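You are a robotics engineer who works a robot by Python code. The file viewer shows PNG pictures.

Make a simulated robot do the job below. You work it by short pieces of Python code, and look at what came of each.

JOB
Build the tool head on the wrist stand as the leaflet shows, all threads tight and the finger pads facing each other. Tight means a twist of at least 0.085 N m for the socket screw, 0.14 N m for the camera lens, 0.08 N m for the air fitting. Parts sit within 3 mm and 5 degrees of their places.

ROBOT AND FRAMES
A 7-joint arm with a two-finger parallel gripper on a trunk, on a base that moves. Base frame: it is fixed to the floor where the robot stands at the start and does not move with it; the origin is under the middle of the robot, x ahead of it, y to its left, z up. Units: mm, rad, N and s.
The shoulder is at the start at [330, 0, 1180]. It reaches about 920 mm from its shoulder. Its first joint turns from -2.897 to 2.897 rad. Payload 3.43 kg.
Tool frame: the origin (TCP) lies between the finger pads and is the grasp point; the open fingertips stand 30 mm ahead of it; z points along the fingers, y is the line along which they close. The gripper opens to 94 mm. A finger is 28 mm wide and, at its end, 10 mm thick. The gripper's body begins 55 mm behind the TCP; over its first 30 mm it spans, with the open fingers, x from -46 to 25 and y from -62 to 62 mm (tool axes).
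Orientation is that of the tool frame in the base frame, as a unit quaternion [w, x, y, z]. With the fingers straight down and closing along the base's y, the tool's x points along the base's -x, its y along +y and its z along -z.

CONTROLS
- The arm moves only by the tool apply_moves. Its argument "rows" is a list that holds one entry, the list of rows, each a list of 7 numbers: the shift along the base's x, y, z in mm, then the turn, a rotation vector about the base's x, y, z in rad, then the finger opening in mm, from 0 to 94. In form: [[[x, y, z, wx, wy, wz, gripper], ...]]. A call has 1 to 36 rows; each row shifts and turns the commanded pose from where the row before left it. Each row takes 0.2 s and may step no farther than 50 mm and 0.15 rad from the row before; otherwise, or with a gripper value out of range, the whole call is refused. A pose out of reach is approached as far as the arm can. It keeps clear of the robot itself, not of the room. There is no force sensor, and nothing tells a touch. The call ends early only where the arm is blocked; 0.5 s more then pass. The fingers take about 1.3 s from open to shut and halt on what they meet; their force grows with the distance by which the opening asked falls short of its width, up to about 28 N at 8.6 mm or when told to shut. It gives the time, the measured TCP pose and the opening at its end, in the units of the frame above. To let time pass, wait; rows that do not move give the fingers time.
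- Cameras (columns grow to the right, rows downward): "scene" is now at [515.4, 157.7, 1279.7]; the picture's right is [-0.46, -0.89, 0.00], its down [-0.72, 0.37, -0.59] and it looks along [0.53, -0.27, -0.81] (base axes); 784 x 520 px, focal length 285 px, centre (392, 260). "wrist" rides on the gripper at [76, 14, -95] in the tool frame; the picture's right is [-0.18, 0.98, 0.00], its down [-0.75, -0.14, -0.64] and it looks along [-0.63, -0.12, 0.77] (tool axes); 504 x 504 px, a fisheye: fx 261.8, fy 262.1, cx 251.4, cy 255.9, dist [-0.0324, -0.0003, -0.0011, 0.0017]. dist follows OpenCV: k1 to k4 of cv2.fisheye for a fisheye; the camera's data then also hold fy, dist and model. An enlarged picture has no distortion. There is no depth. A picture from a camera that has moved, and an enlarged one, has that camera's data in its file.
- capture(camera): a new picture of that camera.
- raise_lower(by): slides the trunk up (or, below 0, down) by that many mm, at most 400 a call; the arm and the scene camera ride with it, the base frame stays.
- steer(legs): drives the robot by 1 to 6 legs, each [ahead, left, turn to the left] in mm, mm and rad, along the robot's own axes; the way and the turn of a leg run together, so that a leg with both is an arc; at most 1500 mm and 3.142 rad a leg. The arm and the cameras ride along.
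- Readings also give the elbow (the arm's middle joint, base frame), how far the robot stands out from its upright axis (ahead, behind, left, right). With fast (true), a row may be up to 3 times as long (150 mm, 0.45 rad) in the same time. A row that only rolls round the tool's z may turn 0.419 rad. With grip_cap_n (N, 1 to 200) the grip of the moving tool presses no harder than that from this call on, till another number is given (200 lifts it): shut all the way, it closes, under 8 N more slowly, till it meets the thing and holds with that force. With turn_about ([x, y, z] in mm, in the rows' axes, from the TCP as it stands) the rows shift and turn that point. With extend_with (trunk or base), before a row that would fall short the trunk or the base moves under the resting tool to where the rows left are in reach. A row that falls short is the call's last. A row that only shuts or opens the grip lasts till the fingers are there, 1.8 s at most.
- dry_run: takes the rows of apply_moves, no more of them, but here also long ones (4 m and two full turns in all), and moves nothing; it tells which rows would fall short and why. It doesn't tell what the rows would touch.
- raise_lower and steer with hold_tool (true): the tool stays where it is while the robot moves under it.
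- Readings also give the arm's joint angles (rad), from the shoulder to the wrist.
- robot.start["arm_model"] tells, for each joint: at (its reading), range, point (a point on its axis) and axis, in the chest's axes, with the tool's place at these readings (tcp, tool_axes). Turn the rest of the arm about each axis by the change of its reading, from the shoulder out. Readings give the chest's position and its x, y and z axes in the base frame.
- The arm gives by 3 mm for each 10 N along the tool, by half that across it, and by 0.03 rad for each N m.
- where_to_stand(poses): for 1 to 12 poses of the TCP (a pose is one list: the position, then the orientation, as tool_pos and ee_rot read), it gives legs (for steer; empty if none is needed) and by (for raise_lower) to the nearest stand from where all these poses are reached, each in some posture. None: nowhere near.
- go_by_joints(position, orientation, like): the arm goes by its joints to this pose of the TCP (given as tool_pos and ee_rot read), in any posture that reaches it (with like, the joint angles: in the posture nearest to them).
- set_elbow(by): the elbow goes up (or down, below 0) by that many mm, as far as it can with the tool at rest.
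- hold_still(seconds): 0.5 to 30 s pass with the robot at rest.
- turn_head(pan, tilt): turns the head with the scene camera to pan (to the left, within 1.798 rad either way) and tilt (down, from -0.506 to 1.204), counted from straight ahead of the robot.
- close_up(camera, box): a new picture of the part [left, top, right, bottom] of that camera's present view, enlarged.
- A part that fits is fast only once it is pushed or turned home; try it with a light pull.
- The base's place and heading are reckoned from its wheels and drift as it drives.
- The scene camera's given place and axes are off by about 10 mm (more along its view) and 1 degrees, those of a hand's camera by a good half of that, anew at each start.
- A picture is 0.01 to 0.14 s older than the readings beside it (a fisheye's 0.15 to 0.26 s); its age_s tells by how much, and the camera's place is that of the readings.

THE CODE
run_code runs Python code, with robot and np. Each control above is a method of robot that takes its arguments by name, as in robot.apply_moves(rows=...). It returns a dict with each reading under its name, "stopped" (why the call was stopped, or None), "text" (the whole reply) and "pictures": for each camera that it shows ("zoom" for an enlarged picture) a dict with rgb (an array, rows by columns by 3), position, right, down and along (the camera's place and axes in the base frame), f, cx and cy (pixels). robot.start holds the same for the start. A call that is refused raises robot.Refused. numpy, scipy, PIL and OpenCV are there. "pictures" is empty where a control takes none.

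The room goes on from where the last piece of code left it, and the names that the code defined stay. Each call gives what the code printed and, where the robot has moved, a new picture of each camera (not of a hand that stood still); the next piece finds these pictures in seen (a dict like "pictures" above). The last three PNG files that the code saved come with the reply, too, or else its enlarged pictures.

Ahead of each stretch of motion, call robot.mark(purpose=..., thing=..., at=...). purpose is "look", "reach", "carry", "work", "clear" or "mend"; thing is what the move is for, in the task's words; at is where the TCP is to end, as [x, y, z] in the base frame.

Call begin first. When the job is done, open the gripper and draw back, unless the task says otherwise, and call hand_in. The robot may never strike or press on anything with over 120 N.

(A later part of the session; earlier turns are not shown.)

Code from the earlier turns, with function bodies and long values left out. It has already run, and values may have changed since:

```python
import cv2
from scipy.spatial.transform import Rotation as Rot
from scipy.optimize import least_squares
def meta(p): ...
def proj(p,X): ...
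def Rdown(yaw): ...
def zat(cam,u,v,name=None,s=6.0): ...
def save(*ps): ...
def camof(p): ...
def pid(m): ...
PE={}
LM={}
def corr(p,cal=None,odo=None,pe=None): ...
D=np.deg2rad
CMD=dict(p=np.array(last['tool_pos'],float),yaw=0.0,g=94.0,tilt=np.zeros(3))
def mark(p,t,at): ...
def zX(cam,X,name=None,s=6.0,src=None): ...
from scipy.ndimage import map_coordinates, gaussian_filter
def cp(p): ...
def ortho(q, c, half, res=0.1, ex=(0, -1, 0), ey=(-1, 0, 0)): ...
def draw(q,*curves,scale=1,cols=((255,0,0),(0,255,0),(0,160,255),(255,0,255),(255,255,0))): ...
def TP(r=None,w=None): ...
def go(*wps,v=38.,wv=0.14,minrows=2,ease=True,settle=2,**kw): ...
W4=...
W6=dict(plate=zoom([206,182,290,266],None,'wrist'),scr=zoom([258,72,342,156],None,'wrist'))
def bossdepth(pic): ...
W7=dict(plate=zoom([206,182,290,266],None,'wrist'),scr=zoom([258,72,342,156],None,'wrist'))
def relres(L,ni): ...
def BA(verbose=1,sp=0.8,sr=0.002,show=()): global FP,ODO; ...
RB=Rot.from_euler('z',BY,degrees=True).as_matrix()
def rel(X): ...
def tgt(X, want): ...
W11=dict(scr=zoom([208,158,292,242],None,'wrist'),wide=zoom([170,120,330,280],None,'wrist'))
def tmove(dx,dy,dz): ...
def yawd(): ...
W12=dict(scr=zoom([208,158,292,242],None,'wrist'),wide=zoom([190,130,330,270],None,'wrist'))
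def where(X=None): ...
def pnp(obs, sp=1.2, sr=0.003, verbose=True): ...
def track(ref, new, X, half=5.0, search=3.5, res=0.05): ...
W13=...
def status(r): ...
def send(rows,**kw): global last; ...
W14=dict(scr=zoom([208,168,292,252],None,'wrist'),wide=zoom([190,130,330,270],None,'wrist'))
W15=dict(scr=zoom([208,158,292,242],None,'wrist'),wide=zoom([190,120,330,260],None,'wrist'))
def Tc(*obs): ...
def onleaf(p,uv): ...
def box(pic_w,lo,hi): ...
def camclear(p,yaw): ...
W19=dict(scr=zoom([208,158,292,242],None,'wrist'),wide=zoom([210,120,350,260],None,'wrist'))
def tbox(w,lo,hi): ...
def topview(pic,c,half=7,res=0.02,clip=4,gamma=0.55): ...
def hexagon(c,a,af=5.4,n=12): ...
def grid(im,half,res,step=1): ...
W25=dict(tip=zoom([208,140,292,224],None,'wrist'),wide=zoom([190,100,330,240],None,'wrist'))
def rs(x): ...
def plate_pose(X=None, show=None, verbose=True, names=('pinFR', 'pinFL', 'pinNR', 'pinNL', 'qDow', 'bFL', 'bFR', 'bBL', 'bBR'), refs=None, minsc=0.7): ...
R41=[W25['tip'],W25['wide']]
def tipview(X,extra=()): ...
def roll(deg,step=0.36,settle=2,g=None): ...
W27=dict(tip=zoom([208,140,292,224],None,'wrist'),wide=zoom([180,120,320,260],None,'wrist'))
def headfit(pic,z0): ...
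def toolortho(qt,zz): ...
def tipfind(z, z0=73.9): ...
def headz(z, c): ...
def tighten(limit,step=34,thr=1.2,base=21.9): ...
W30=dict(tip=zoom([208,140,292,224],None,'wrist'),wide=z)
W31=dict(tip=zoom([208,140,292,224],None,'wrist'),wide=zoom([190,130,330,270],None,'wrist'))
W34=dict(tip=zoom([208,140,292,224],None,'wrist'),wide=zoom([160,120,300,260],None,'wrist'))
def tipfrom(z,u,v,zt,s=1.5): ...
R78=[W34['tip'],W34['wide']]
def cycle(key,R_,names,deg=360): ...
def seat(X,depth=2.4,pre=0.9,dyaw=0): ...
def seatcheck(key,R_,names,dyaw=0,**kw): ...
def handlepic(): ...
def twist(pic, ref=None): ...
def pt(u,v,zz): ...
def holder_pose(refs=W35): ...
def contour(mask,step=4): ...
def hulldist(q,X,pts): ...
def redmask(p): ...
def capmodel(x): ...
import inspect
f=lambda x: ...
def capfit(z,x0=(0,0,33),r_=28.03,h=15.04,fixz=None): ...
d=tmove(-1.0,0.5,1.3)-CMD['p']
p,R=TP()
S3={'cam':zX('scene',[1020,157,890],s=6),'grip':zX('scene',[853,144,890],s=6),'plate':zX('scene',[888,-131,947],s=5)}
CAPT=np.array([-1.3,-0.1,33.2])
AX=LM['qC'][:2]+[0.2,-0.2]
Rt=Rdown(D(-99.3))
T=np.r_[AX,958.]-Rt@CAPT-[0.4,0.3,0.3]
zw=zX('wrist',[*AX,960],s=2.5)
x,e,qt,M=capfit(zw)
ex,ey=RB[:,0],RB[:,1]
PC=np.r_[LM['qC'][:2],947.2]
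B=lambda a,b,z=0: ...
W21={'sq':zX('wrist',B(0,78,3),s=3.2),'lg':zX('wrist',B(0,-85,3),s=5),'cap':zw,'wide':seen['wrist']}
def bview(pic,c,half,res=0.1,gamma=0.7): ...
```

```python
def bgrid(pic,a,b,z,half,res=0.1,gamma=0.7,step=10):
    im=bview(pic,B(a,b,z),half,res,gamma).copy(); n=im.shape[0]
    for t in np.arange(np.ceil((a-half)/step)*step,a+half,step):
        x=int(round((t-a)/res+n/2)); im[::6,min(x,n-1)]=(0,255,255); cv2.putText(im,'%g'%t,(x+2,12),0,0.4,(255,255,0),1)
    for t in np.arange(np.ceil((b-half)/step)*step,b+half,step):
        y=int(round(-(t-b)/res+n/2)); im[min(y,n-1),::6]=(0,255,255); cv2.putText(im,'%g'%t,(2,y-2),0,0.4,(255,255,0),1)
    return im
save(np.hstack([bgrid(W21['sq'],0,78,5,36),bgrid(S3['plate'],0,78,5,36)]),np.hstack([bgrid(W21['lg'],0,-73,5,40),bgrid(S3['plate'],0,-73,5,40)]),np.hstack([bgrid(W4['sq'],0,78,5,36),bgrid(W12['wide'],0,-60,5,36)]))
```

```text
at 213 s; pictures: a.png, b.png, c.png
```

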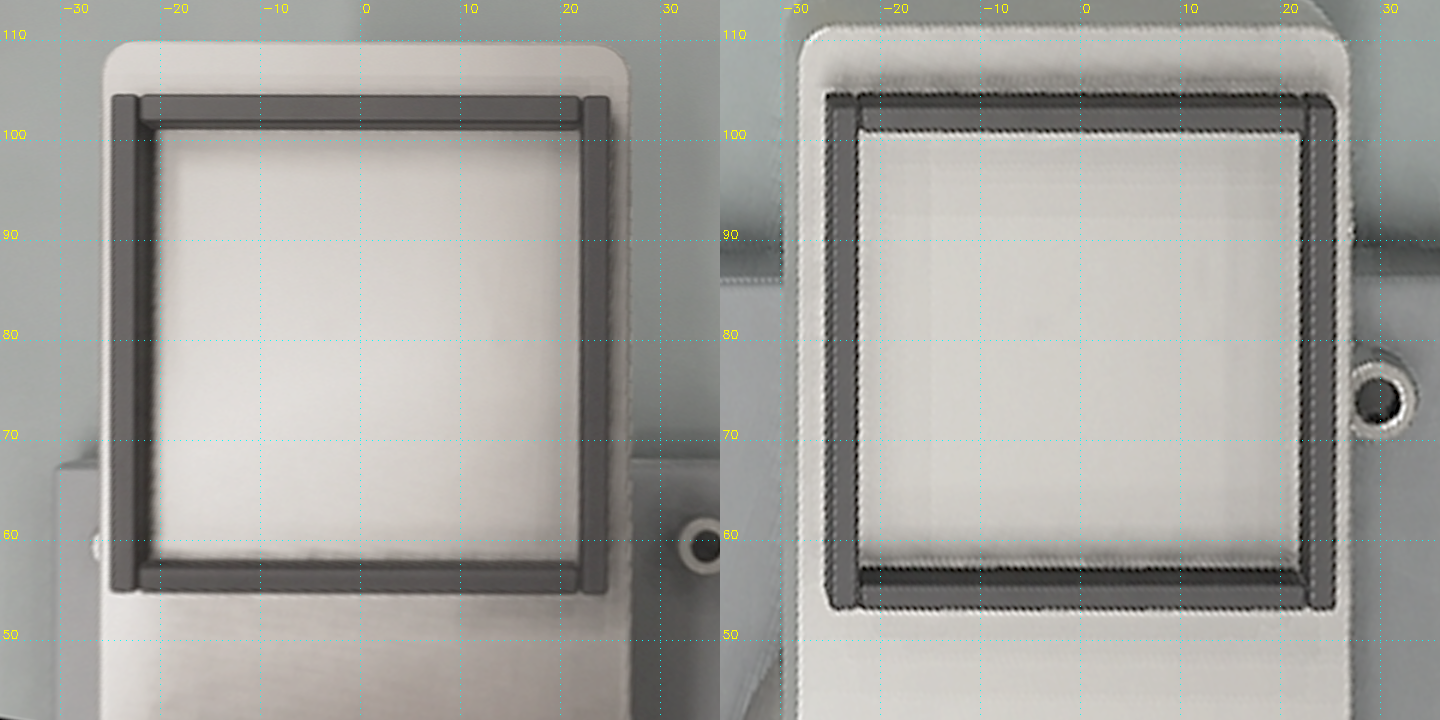

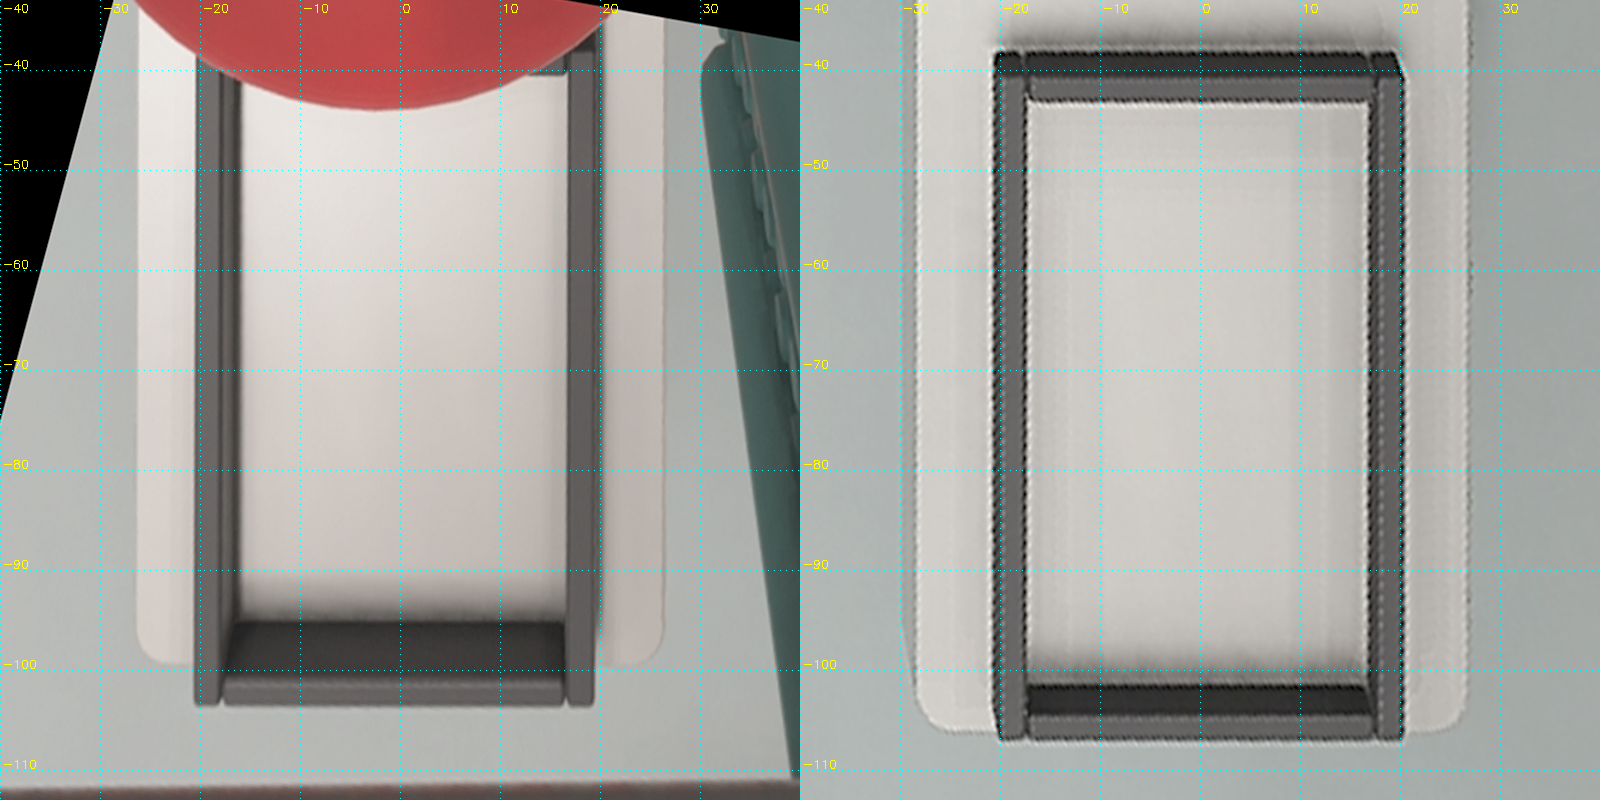

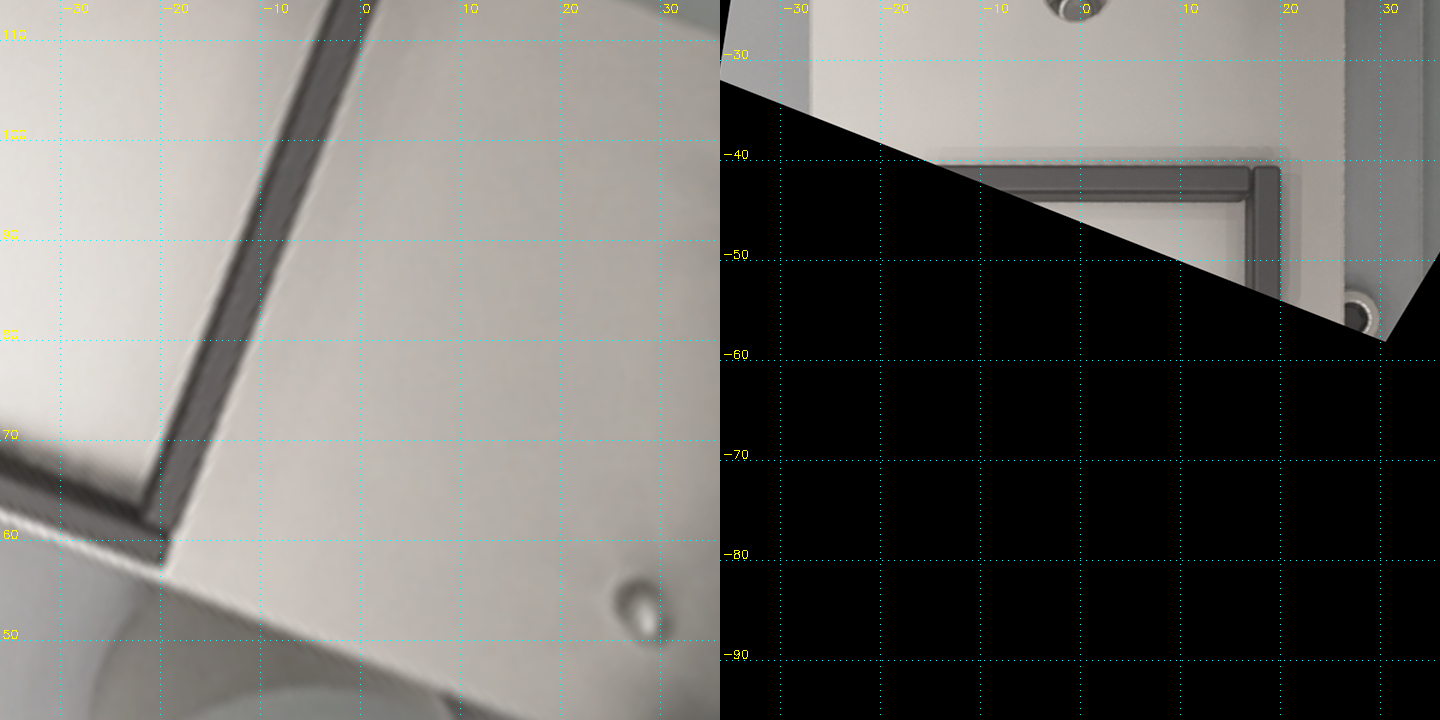

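```python
def gray(pic,s=0.8): return gaussian_filter(np.sqrt(pic['rgb'].astype(float).mean(2)/255)*255,s)
def find_edge(q,g,P0,P1,nb,w=6.,n=24,minc=2.0,skip=None,trim=0.08):
    # points in the picture on the edge P0-P1; nb: 3D direction toward the brighter side (None: any)
    t=np.linspace(trim,1-trim,n)[:,None]; X=P0+(P1-P0)*t; uv=proj(q,X); d=proj(q,X+(P1-P0)*1e-3)-uv; d/=np.linalg.norm(d,axis=1)[:,None]; nn=np.c_[-d[:,1],d[:,0]]
    if nb is not None: nn*=np.sign(((proj(q,X+np.array(nb)*0.1)-uv)*nn).sum(1))[:,None]
    s=np.arange(-w,w+.01,0.25); H,W=g.shape
    pr=0
    for k in (-1.5,-.75,0,.75,1.5):
        U=uv[:,None,:]+s[None,:,None]*nn[:,None,:]+k*d[:,None,:]; pr=pr+map_coordinates(g,[U[...,1].ravel(),U[...,0].ravel()],order=1,mode='nearest').reshape(n,-1)/5
    gr=gaussian_filter(np.gradient(pr,axis=1)*4,(0,2)); gr=np.abs(gr) if nb is None else gr
    i=gr[:,2:-2].argmax(1)+2; a,b,c=[gr[np.arange(n),i+k] for k in (-1,0,1)]; off=np.clip(0.5*(a-c)/np.minimum(a-2*b+c,-1e-9),-1,1)
    m=uv+(s[i]+off*0.25)[:,None]*nn
    ok=(b>minc)&(i>2)&(i<len(s)-3)&(m[:,0]>4)&(m[:,0]<W-5)&(m[:,1]>4)&(m[:,1]<H-5)&(((X-q['position'])@q['along'])>0)
    if skip is not None: ok&=~skip[np.clip(m[:,1],0,H-1).astype(int),np.clip(m[:,0],0,W-1).astype(int)]
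    return m[ok]
def edge_res(q,P0,P1,m):
    a,b=proj(q,np.array([P0,P1])); d=(b-a)/np.linalg.norm(b-a); return (m-a)@np.array([-d[1],d[0]])
def colmask(pic,k=15):
    a=gaussian_filter(pic['rgb'].astype(float),(1,1,0)); s=a.sum(2)+40
    m=((a[...,0]-a[...,1])/s>0.07)|((a[...,1]-a[...,0])/s>0.075)|(np.abs(a[...,2]-a[...,1])/s>0.1)
    return cv2.dilate(m.astype(np.uint8),np.ones((k,k),np.uint8))>0
# plate model: a0,b0,dyaw,hf,t,si,sb,li,ll,lb
PM=np.array([0,0,0,4.,3.0,22.2,78.5,17.2,30.5,-73.])
def pframe(pm):
    R=Rot.from_rotvec([0,0,D(-9.3)+pm[2]]).as_matrix(); return PC+ex*pm[0]+ey*pm[1],R
def plate_edges(pm,cam,which='sl'):
    O,R=pframe(pm); c=R.T@(cam-O); hf,t=pm[3:5]; E=[]
    for key,ha,hb,cb in (('s',pm[5],pm[5],pm[6]),('l',pm[7],pm[8],pm[9])):
        if key not in which: continue
        for outer in (0,1):
            A,Bb=ha+t*outer,hb+t*outer
            for ax,sg in ((0,1),(0,-1),(1,1),(1,-1)):
                n=np.zeros(3); n[ax]=sg*(1 if outer else -1)
                if ax==0: p0,p1=np.array([sg*A,cb-Bb,0.]),np.array([sg*A,cb+Bb,0.])
                else: p0,p1=np.array([-A,cb+sg*Bb,0.]),np.array([A,cb+sg*Bb,0.])
                vis=(c-p0)@n>0
                if not vis:
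                    v=c-(p0+p1)/2; th=np.arctan2(-(v@n),v[2]); r_=0.5
                    dlt=-n*r_*(1-np.cos(th))+np.array([0,0,hf-r_*(1-np.sin(th))]); p0=p0+dlt; p1=p1+dlt
                E.append((O+R@p0,O+R@p1,R@n))
    return E
def posed(pic,pe): return corr(dict(meta(pic),cam=camof(pic)),pe=pe)
def getpe(pic): return PE.get(pid(dict(meta(pic),cam=camof(pic))),np.zeros(6)).copy()
def setpe(pic,x): PE[pid(dict(meta(pic),cam=camof(pic)))]=np.array(x)
def showE(pic,E,scale=2): return draw(cp(pic),np.vstack([np.linspace(a,b,40) for a,b,*_ in E]),scale=scale)
for k in ['pinFR','pinFL','pinNR','pinNL','qC','qDow']: print(k,RB.T@(LM[k]-PC))
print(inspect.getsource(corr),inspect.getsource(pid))
save(showE(W19['wide'],plate_edges(PM,cp(W19['wide'])['position'])),showE(W21['sq'],plate_edges(PM,cp(W21['sq'])['position'])),showE(R41,plate_edges(PM,cp(R41)['position'])))
```

```text
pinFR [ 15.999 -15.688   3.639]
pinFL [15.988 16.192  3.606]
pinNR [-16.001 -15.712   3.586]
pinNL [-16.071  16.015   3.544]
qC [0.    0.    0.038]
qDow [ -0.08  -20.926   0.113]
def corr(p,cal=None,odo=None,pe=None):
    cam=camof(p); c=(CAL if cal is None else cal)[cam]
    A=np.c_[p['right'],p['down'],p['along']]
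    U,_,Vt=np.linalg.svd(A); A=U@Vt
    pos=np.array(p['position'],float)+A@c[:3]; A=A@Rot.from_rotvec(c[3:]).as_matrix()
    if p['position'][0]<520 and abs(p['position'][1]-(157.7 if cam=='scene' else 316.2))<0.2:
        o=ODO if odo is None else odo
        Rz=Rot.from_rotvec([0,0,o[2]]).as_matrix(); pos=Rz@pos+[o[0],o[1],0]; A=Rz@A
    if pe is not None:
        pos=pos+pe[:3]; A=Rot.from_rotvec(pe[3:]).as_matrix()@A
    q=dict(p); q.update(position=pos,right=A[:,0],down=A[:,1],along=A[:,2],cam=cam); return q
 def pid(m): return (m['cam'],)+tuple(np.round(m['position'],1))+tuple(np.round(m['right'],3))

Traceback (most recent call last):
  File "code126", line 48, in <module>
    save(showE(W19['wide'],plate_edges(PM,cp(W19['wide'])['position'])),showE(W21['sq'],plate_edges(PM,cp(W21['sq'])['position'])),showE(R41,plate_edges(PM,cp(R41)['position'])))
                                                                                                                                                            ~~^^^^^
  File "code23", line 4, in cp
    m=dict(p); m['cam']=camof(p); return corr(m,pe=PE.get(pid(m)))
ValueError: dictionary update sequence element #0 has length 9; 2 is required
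at 213 s; pictures: none, as the robot has not moved
```

```python
print(type(R41),len(R41),len(R78),[round(r_['f']) for r_ in R41])
# anchor the scene picture on the pins
sp_=S3['plate']
ob=[(sp_,'pinFL',334.5,230),(sp_,'pinFR',408,204),(sp_,'pinNL',380,312),(sp_,'pinNR',455.5,284)]
print([np.round(proj(cp(sp_),LM[o[1]]),1) for o in ob])
cands={'W19w':W19['wide'],'W12w':W12['wide'],'W11w':W11['wide'],'W13w':W13['wide'],'W14w':W14['wide'],'W15w':W15['wide'],'W25w':W25['wide'],'W27w':W27['wide'],'W30w':W30['wide'],'W31w':W31['wide'],'W34w':W34['wide'],'W6p':W6['plate'],'W7p':W7['plate']}
ims=[]
for k,p in cands.items():
    im=showE(p,plate_edges(PM,cp(p)['position']),1); im=cv2.resize(im,(360,360),interpolation=cv2.INTER_AREA); cv2.putText(im,k+(' PE' if np.any(getpe(p)) else ''),(5,20),0,0.6,(255,255,0),2); ims.append(im)
while len(ims)%5: ims.append(ims[0]*0)
save(np.vstack([np.hstack(ims[i:i+5]) for i in range(0,len(ims),5)]),showE(W19['wide'],plate_edges(PM,cp(W19['wide'])['position'])),showE(W21['sq'],plate_edges(PM,cp(W21['sq'])['position'])))
```

```text
<class 'list'> 2 2 [1400, 769]
[array([335.8, 229.6]), array([409.2, 203.6]), array([382.1, 311.2]), array([457.1, 283.5])]
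at 213 s; pictures: a.png, b.png, c.png
```

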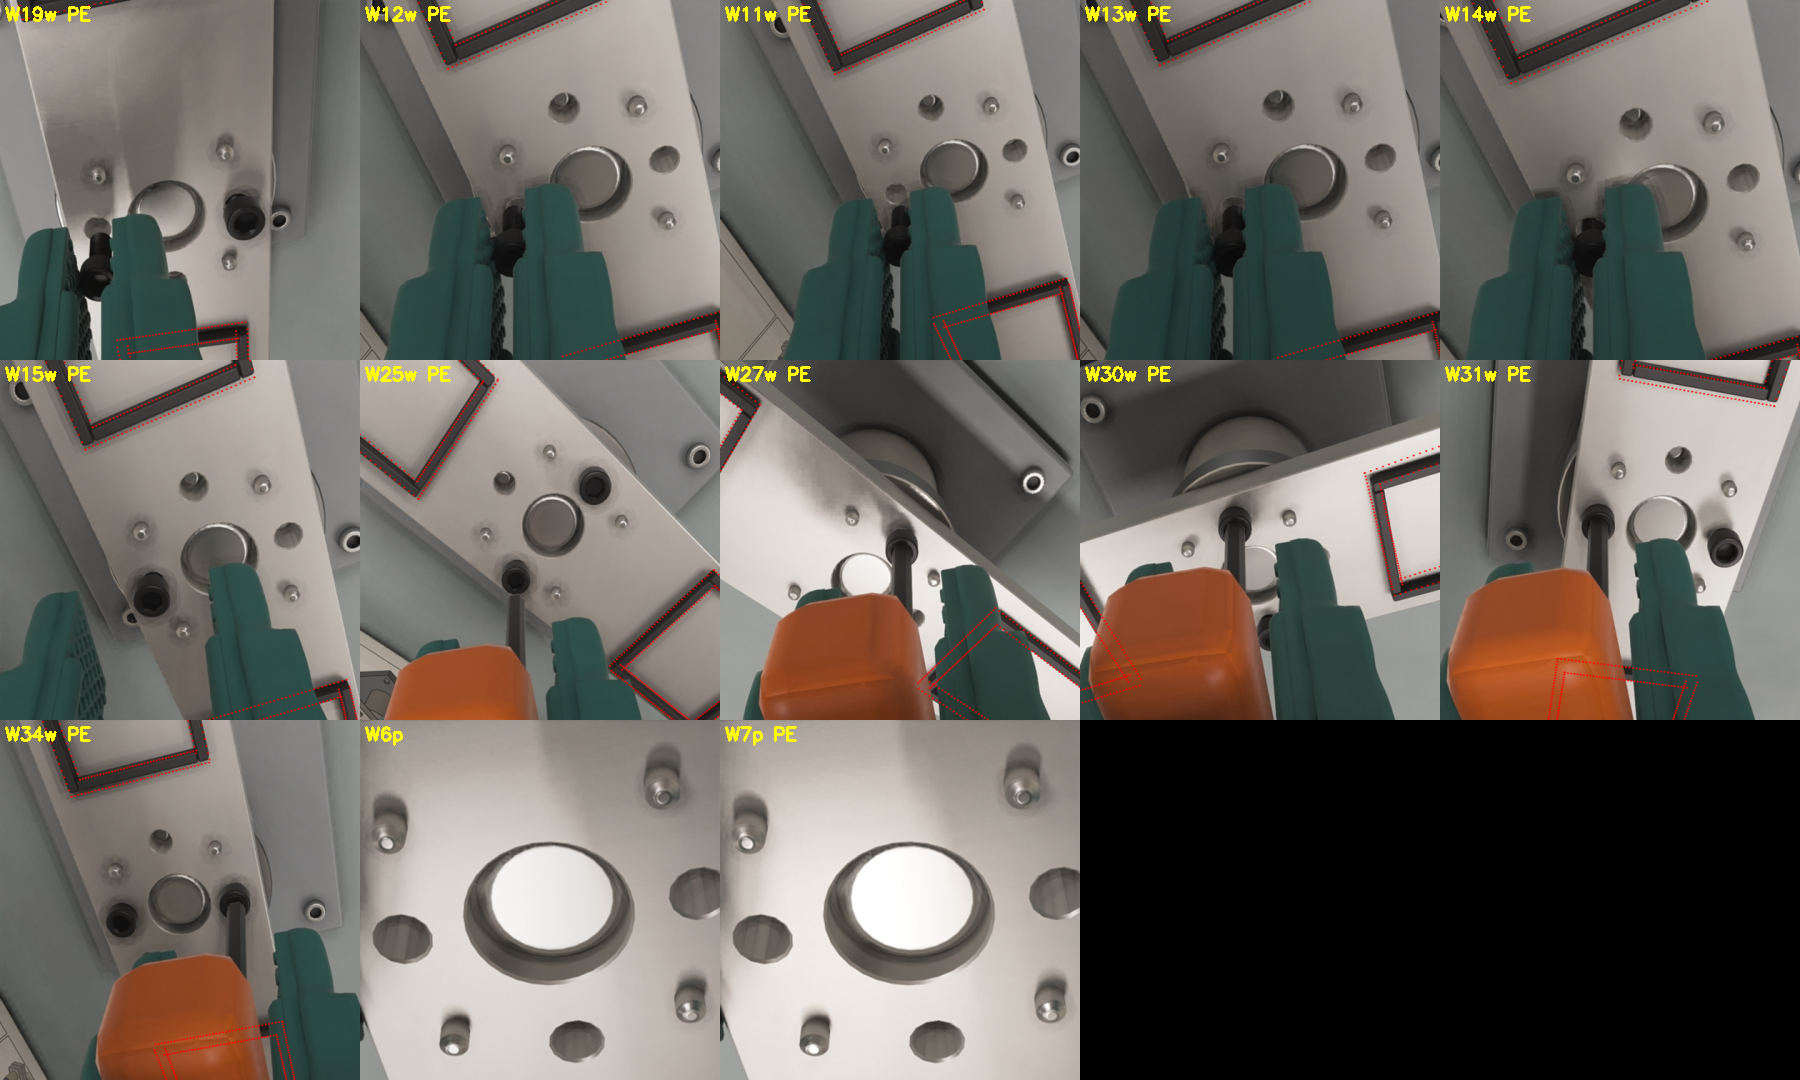

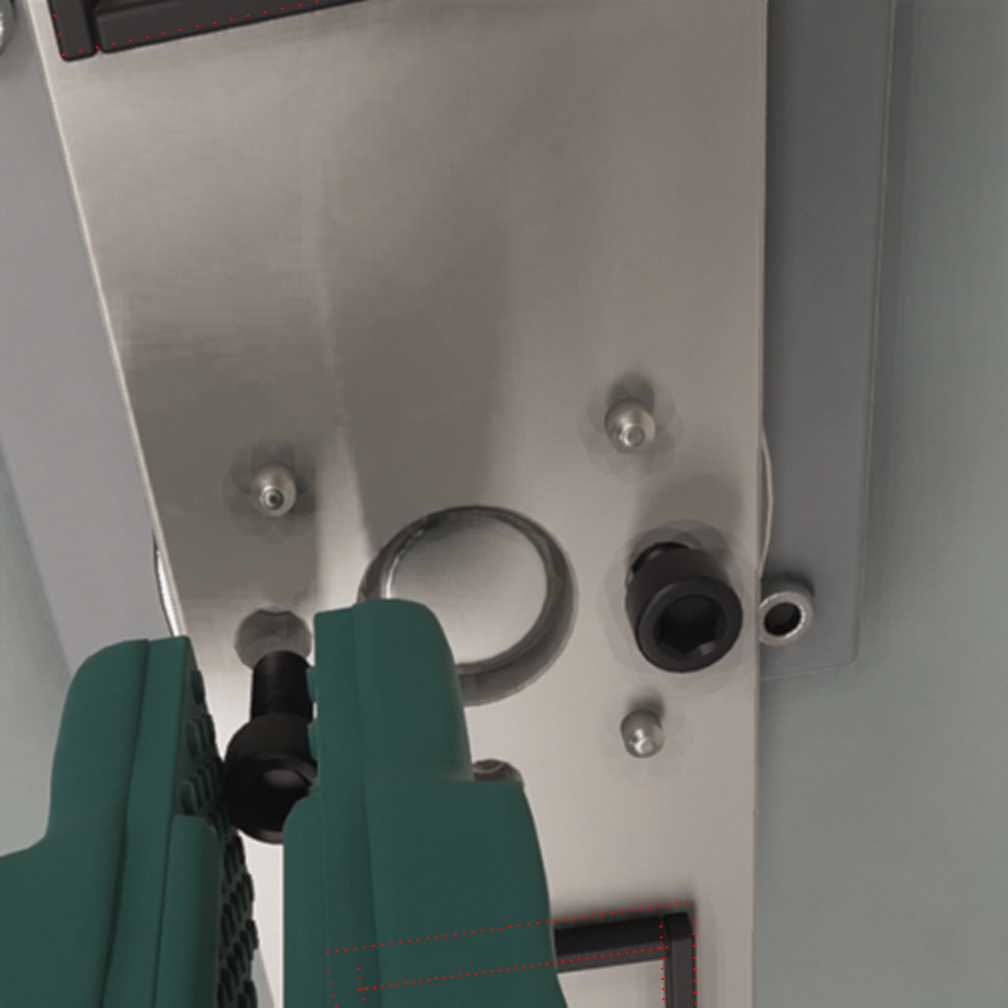

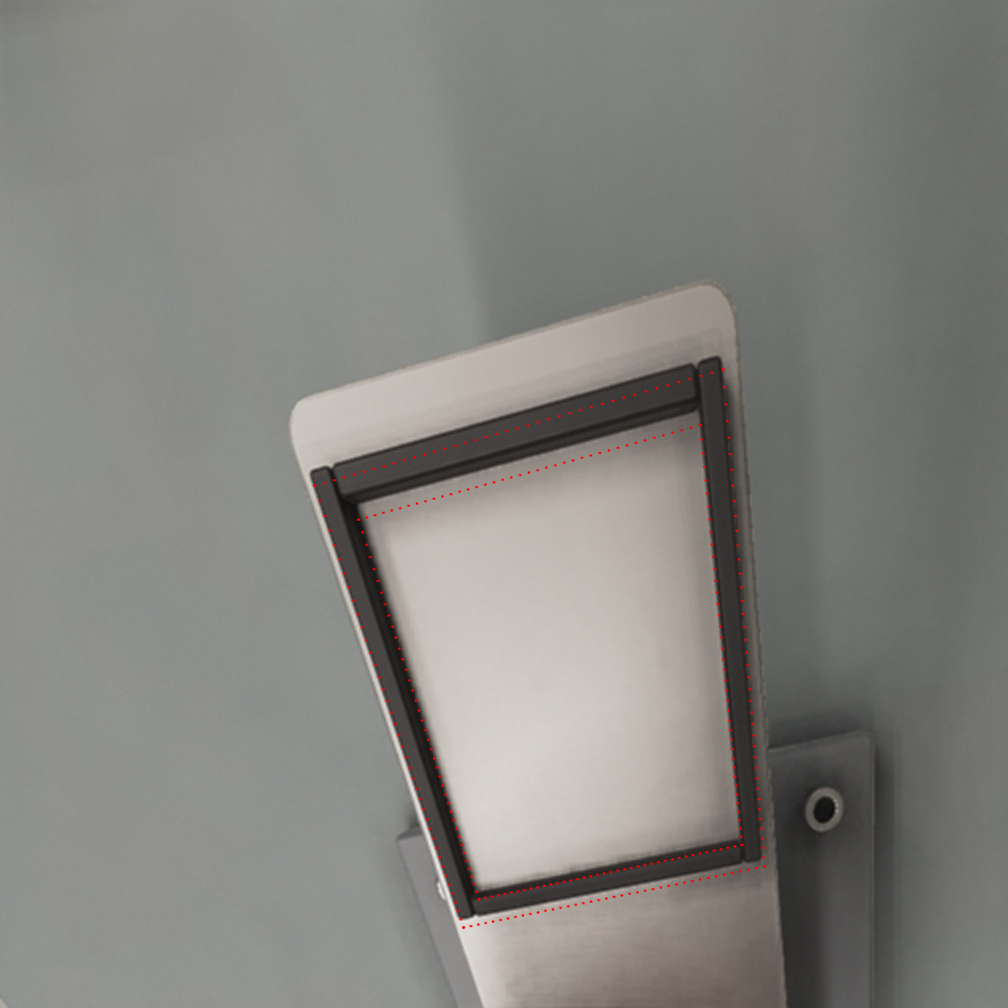

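```python
ARM={}
def collect(pic,pm,w,pe=None,which='sl',edges=None):
    q=cp(pic) if pe is None else posed(pic,pe); g=gray(pic); sk=colmask(pic)
    E=plate_edges(pm,q['position'],which) if edges is None else edges
    out=[]
    for i,(a,b,n) in enumerate(E):
        if min((a-q['position'])@q['along'],(b-q['position'])@q['along'])<5: continue
        m=find_edge(q,g,a,b,n,w=w,n=30,minc=6,skip=sk)
        if len(m)>=3: out.append((i,m))
    return out
groups=[[cands[k]] for k in ['W19w','W12w','W11w','W13w','W14w','W15w','W25w','W27w','W30w','W31w','W34w']]+[[S3['plate']],[W21['sq'],W21['lg'],W21['cap']]]
sig=[(0.15,0.001)]*11+[(3,0.004),(1.5,0.003)]
pe0=[getpe(g[0]) for g in groups]; pes=[p.copy() for p in pe0]
pm=PM.copy()
def pivot(pic,pe,d,piv):
    # correction d whose turn is about the point piv
    q=posed(pic,pe); R=Rot.from_rotvec(d[3:]); pos=piv+R.apply(q['position']-piv)+d[:3]
    return np.r_[pe[:3]+pos-q['position'],(R*Rot.from_rotvec(pe[3:])).as_rotvec()]
dx=np.zeros((len(groups),6))
for w in (14,7,4):
    obs=[[collect(p,pm,w,pivot(g[0],pe0[j],dx[j],PC)) for p in g] for j,g in enumerate(groups)]
    def res(x):
        pm_=x[:10]; d=x[10:].reshape(-1,6); out=[]
        for j,g in enumerate(groups):
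            pe=pivot(g[0],pe0[j],d[j],PC)
            for p,ob_ in zip(g,obs[j]):
                q=posed(p,pe); E=plate_edges(pm_,q['position'])
                out+=[edge_res(q,E[i][0],E[i][1],m)/2.0 for i,m in ob_]
                if j==11: out+=[(proj(q,LM[o[1]])-o[2:])/1.0 for o in ob]
            out.append(d[j]/np.repeat(sig[j],3))
        out.append(pm_[:2]/[0.3,0.001]); return np.concatenate(out)
    s=least_squares(res,np.r_[pm,dx.ravel()],x_scale='jac',loss='soft_l1',f_scale=0.5,max_nfev=6); pm=s.x[:10]; dx=s.x[10:].reshape(-1,6)
    print(pm,np.median(np.abs(s.fun))*2)
print(dx[-2:])
PM=pm.copy()
for j in (11,12): setpe(groups[j][0],pivot(groups[j][0],pe0[j],dx[j],PC))
where(PC)
save(showE(S3['plate'],plate_edges(PM,cp(S3['plate'])['position'])),showE(W21['sq'],plate_edges(PM,cp(W21['sq'])['position'])),showE(W21['cap'],plate_edges(PM,cp(W21['cap'])['position'])))
```

```text
[  0.052  -0.     -0.001   4.155   3.108  22.258  78.431  17.247  30.23  -73.28 ] 0.5688375677454927
[  0.085  -0.     -0.002   4.222   3.063  22.285  78.407  17.306  30.184 -73.333] 0.3373022267562295
[  0.244   0.     -0.004   4.425   2.974  22.306  78.112  17.362  30.345 -73.573] 0.20496524436906113
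[[ 0.148 -0.739 -2.339 -0.001  0.001 -0.003]
 [ 0.28  -1.58   0.432 -0.001 -0.    -0.001]]
true-cmd [1.261 0.698 0.509] rot [-0.961  5.7    2.249] ('in tool', array([-1.582, -0.877, 44.217]))
at 213 s; pictures: a.png, b.png, c.png
```

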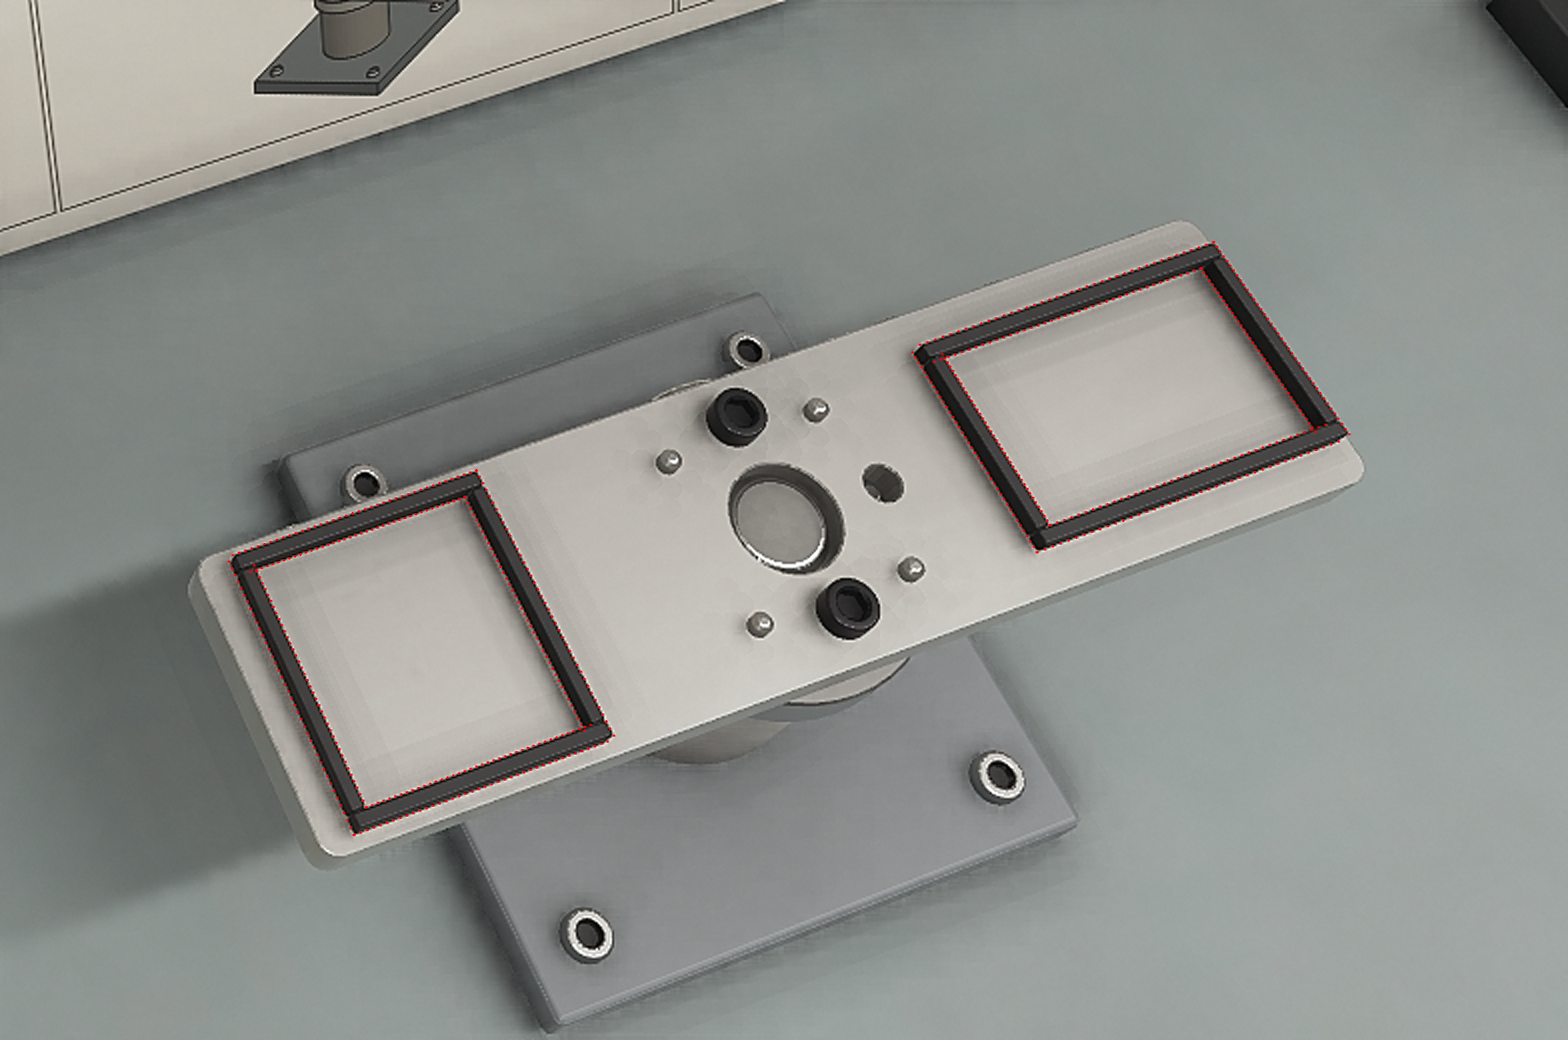

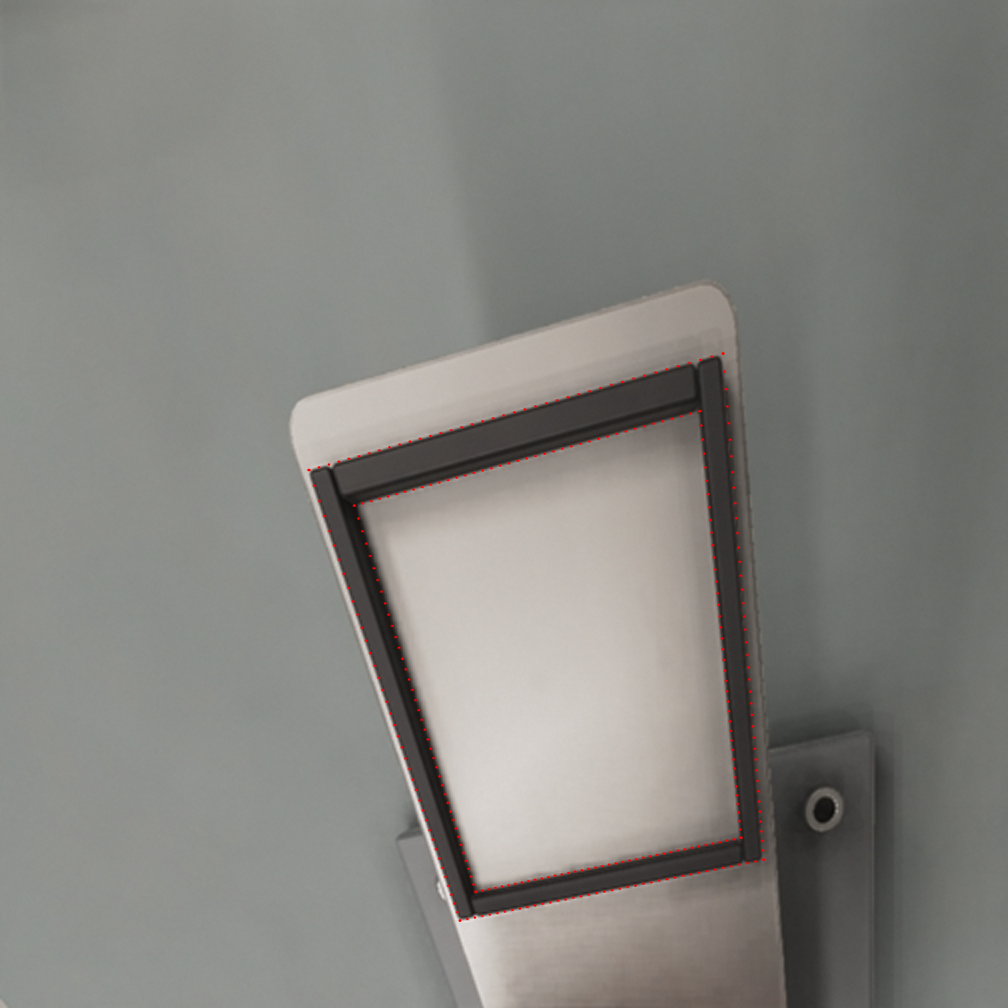

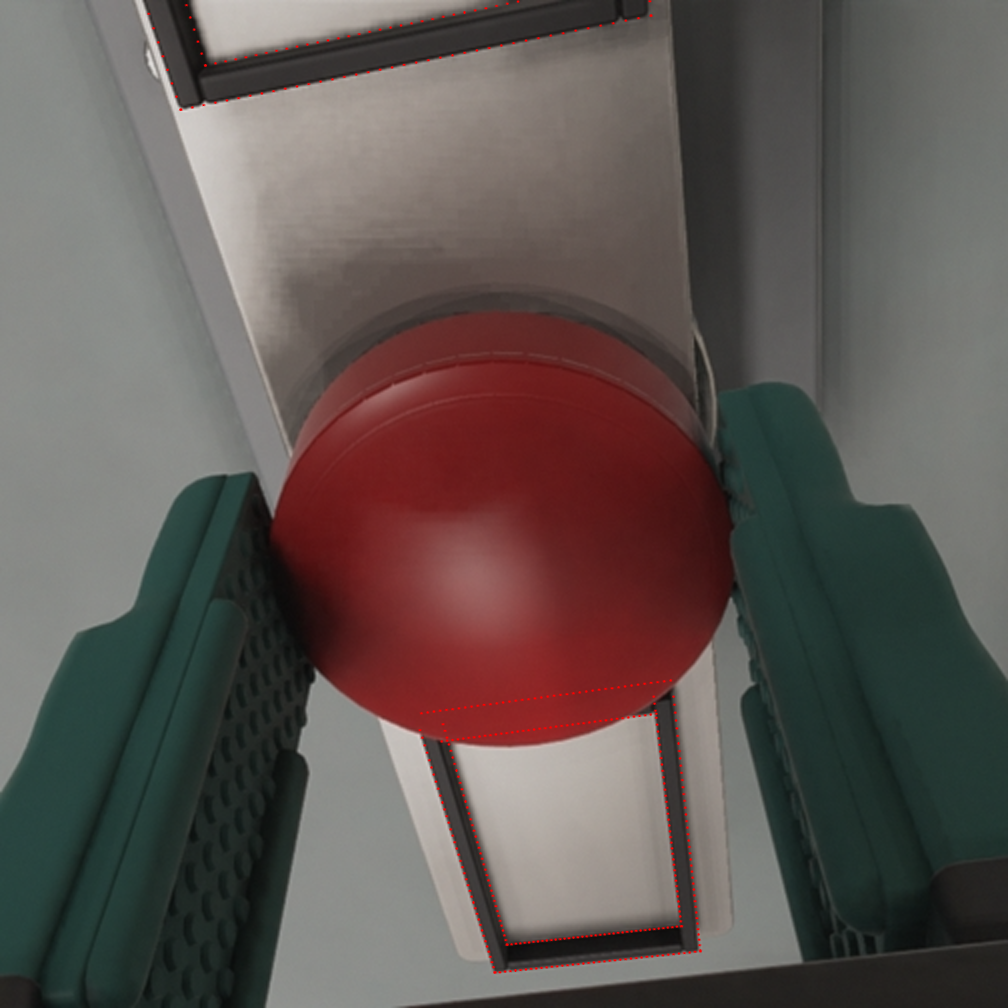

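```python
for w in (4,4):
    obs=[[collect(p,pm,w,pivot(g[0],pe0[j],dx[j],PC)) for p in g] for j,g in enumerate(groups)]
    s=least_squares(res,np.r_[pm,dx.ravel()],x_scale='jac',loss='soft_l1',f_scale=0.5,max_nfev=8); pm=s.x[:10]; dx=s.x[10:].reshape(-1,6)
    print(np.round(pm,4).tolist(),np.median(np.abs(s.fun))*2)
PM=pm.copy()
for j in (11,12): setpe(groups[j][0],pivot(groups[j][0],pe0[j],dx[j],PC))
def frame_pose(which='sl',X=None,verbose=True,extra=None):
    # hand's pose from the frames on the plate
    w=seen['wrist']; q0=cp(w); pics=[]
    for key,b in (('s',78),('l',-73)):
        if key not in which: continue
        u,v=proj(q0,B(0,b,3))
        if not(30<u<474 and 30<v<474): continue
        uv=proj(q0,np.array([B(sa*27,b+sb*36,3) for sa in (-1,1) for sb in (-1,1)])); lo,hi=uv.min(0),uv.max(0); c=(lo+hi)/2; sz=max(84,(hi-lo).max()+10)
        c=np.clip(c,sz/2,504-sz/2); pics.append((zat('wrist',*c,s=504/sz),key))
    pe0_=np.zeros(6); d=np.zeros(6)
    for wd in (16,8,4):
        ob_=[collect(p,PM,wd,pivot(w,pe0_,d,PC),k) for p,k in pics]
        def rs(x):
            pe=pivot(w,pe0_,x,PC); out=[x/np.repeat([1.5,0.003],3)]
            for (p,k),o in zip(pics,ob_):
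                q=posed(p,pe); E=plate_edges(PM,q['position'],k); out+=[edge_res(q,E[i][0],E[i][1],m)/2 for i,m in o]
            return np.concatenate(out)
        s=least_squares(rs,d,x_scale='jac',loss='cauchy',f_scale=max(0.4,wd/8)); d=s.x
    setpe(w,pivot(w,pe0_,d,PC))
    if verbose: print('edges',[(k,[i for i,m in o]) for (p,k),o in zip(pics,ob_)],'med',round(np.median(np.abs(s.fun))*2,2)); where(X)
    return [p for p,k in pics]
CAPC=B(0.05,0.15,0)
frame_pose(X=CAPC)
e=rel(CAPC)-[-1.28,-0.15,33.3]; print(e)
mark('work','red cap',tmove(0,0,e[2]))
a=tmove(e[0]*0.8,e[1]*0.8,5); b=tmove(e[0]*0.8,e[1]*0.8,e[2]+2)
go((*a,-99.3,0),(*b,-99.3,0),v=2.5,settle=4)
frame_pose(X=CAPC)
zw=zX('wrist',[*AX,955],s=2.5)
x,e_,qt,M=capfit(zw); print(x,e_)
save(draw(qt,M,scale=2),zX('scene',[*AX,950],s=6))
```

```text
[0.2749, -0.0, -0.0048, 4.4703, 2.9411, 22.3254, 78.0867, 17.3692, 30.3422, -73.5611] 0.15712019957783024
[0.2758, -0.0, -0.0048, 4.4736, 2.9389, 22.326, 78.0858, 17.3685, 30.3453, -73.5639] 0.15441920487841865
edges [('s', [0, 1, 2, 3, 4, 5, 6, 7]), ('l', [0, 3, 5, 7])] med 0.2
true-cmd [1.362 0.617 0.535] rot [-0.387  5.685  2.335] ('in tool', array([-1.393, -0.936, 44.243]))
[-0.113 -0.786 10.943]
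t 215.2 cmd [ 887.56 -130.66  977.96] yaw -99.30 | tool-cmd [-0.4  0.8  2.2] viacam [1.4 1.5 2.9] rot [3.3 5.4 3.8] [1.5 5.6 2.6] open 55.0 q [-0.81, 1.143, 1.986, 2.246, -0.99, -1.546, 0.192] stopped None
edges [('s', [0, 1, 2, 3, 4, 5, 6, 7]), ('l', [0, 2, 3, 5])] med 0.1
true-cmd [1.185 0.322 1.859] rot [3.636 5.144 1.142] ('in tool', array([-1.133, -0.238, 32.615]))
[-1.272 -0.2   32.965] 0.6381754491498053
at 215 s; pictures: scene, wrist, a.png, b.png
```

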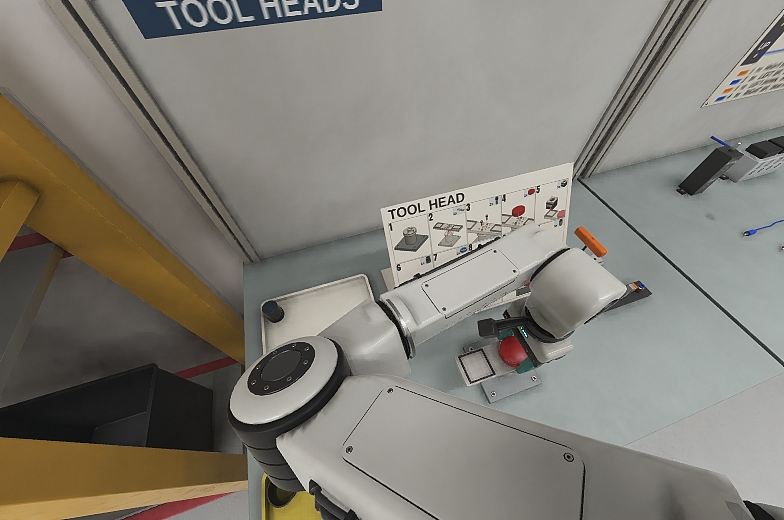

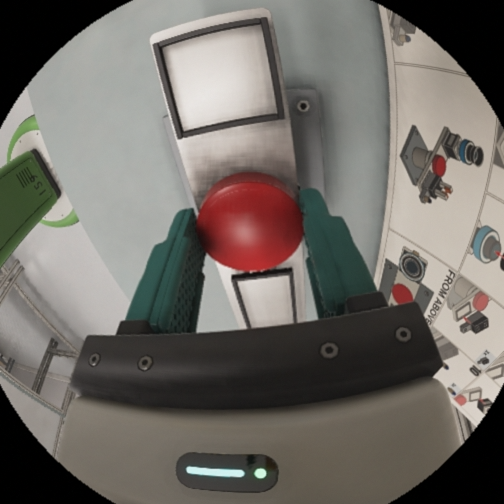

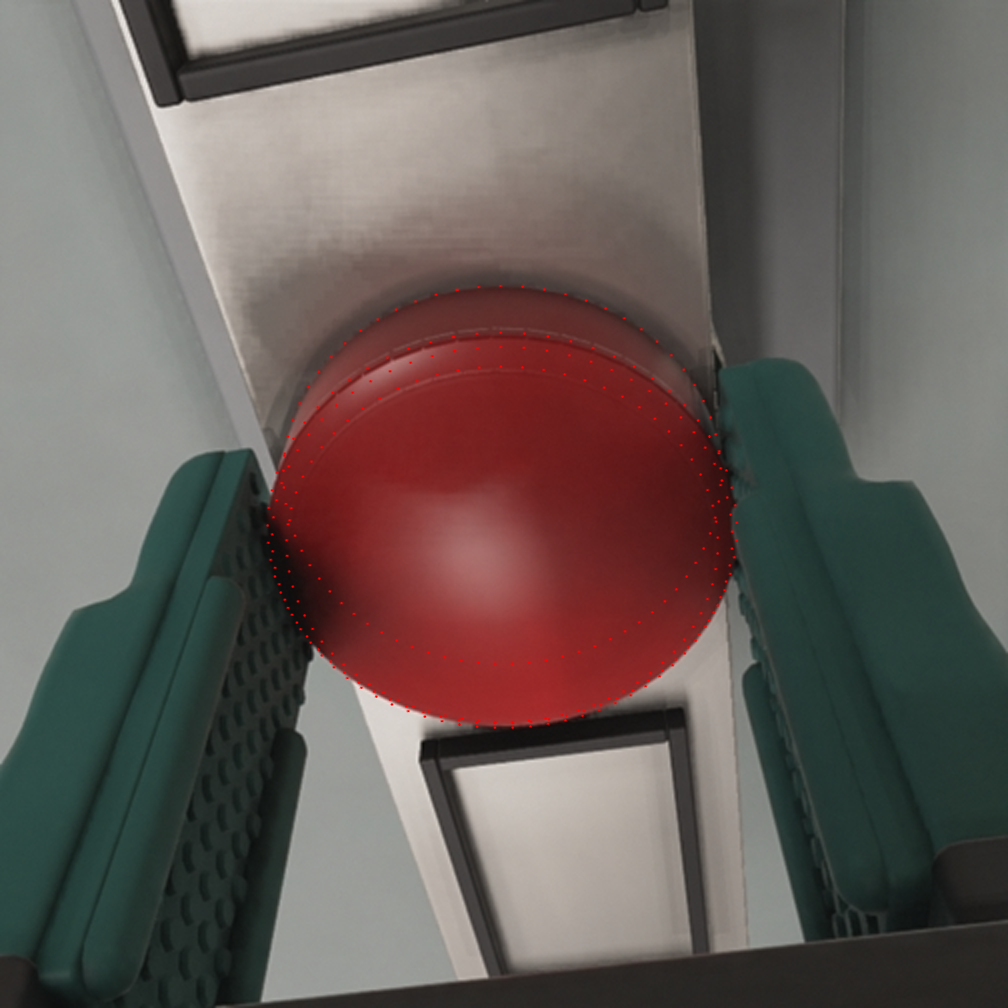

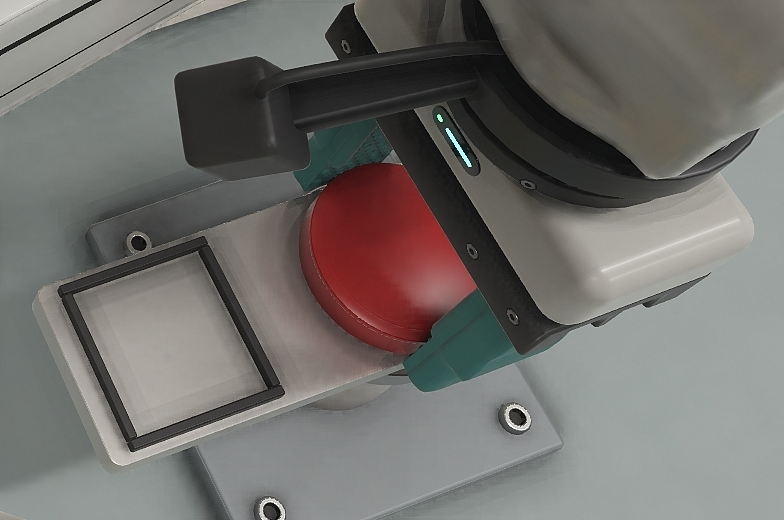

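```python
z0=CMD['p'][2]
send([[0,0,-1.6,0,0,0,0.],[0,0,-1.6,0,0,0,0.]]+[[0,0,0,0,0,0,0.]]*3)
frame_pose(X=CAPC); zw=zX('wrist',[*AX,955],s=2.5); print(capfit(zw)[:2])
send([[0,0,3.0,0,0,0,0.],[0,0,3.4,0,0,0,0.]]+[[0,0,0,0,0,0,0.]]*4)
frame_pose(X=CAPC); zw=zX('wrist',[*AX,955],s=2.5); x,e_,qt,M=capfit(zw); print(x,e_)
save(draw(qt,M,scale=2),zX('scene',[*AX,950],s=6))
```

```text
t 216.3 cmd [ 887.56 -130.66  974.76] yaw -99.30 | tool-cmd [-0.4  0.8  5.4] viacam [1.3 1.4 6.2] rot [4.6 3.9 1. ] [2.4 3.3 1.6] open 54.9 q [-0.808, 1.143, 1.986, 2.248, -0.986, -1.548, 0.19] stopped None
edges [('s', [0, 1, 2, 3, 4, 5, 6, 7]), ('l', [0, 2, 5])] med 0.11
true-cmd [1.159 0.35  5.051] rot [2.895 3.322 0.891] ('in tool', array([-1.142, -0.271, 32.606]))
(array([-1.304, -0.18 , 33.014]), 0.6214228335639689)
t 217.6 cmd [ 887.56 -130.66  981.16] yaw -99.30 | tool-cmd [-0.4  0.7 -1. ] viacam [ 1.2  1.4 -2.4] rot [ 2.8 -0.2  2.3] [2.7 2.  1.5] open 54.9 q [-0.808, 1.143, 1.986, 2.25, -0.986, -1.548, 0.188] stopped None
edges [('s', [0, 1, 2, 3, 4, 5, 6, 7]), ('l', [0, 2, 5])] med 0.13
true-cmd [ 1.111  0.252 -1.371] rot [4.614 1.842 0.218] ('in tool', array([-1.101, -0.277, 32.582]))
[-1.238 -0.188 33.009] 0.5260496776329147
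at 218 s; pictures: scene, wrist, a.png, b.png
```

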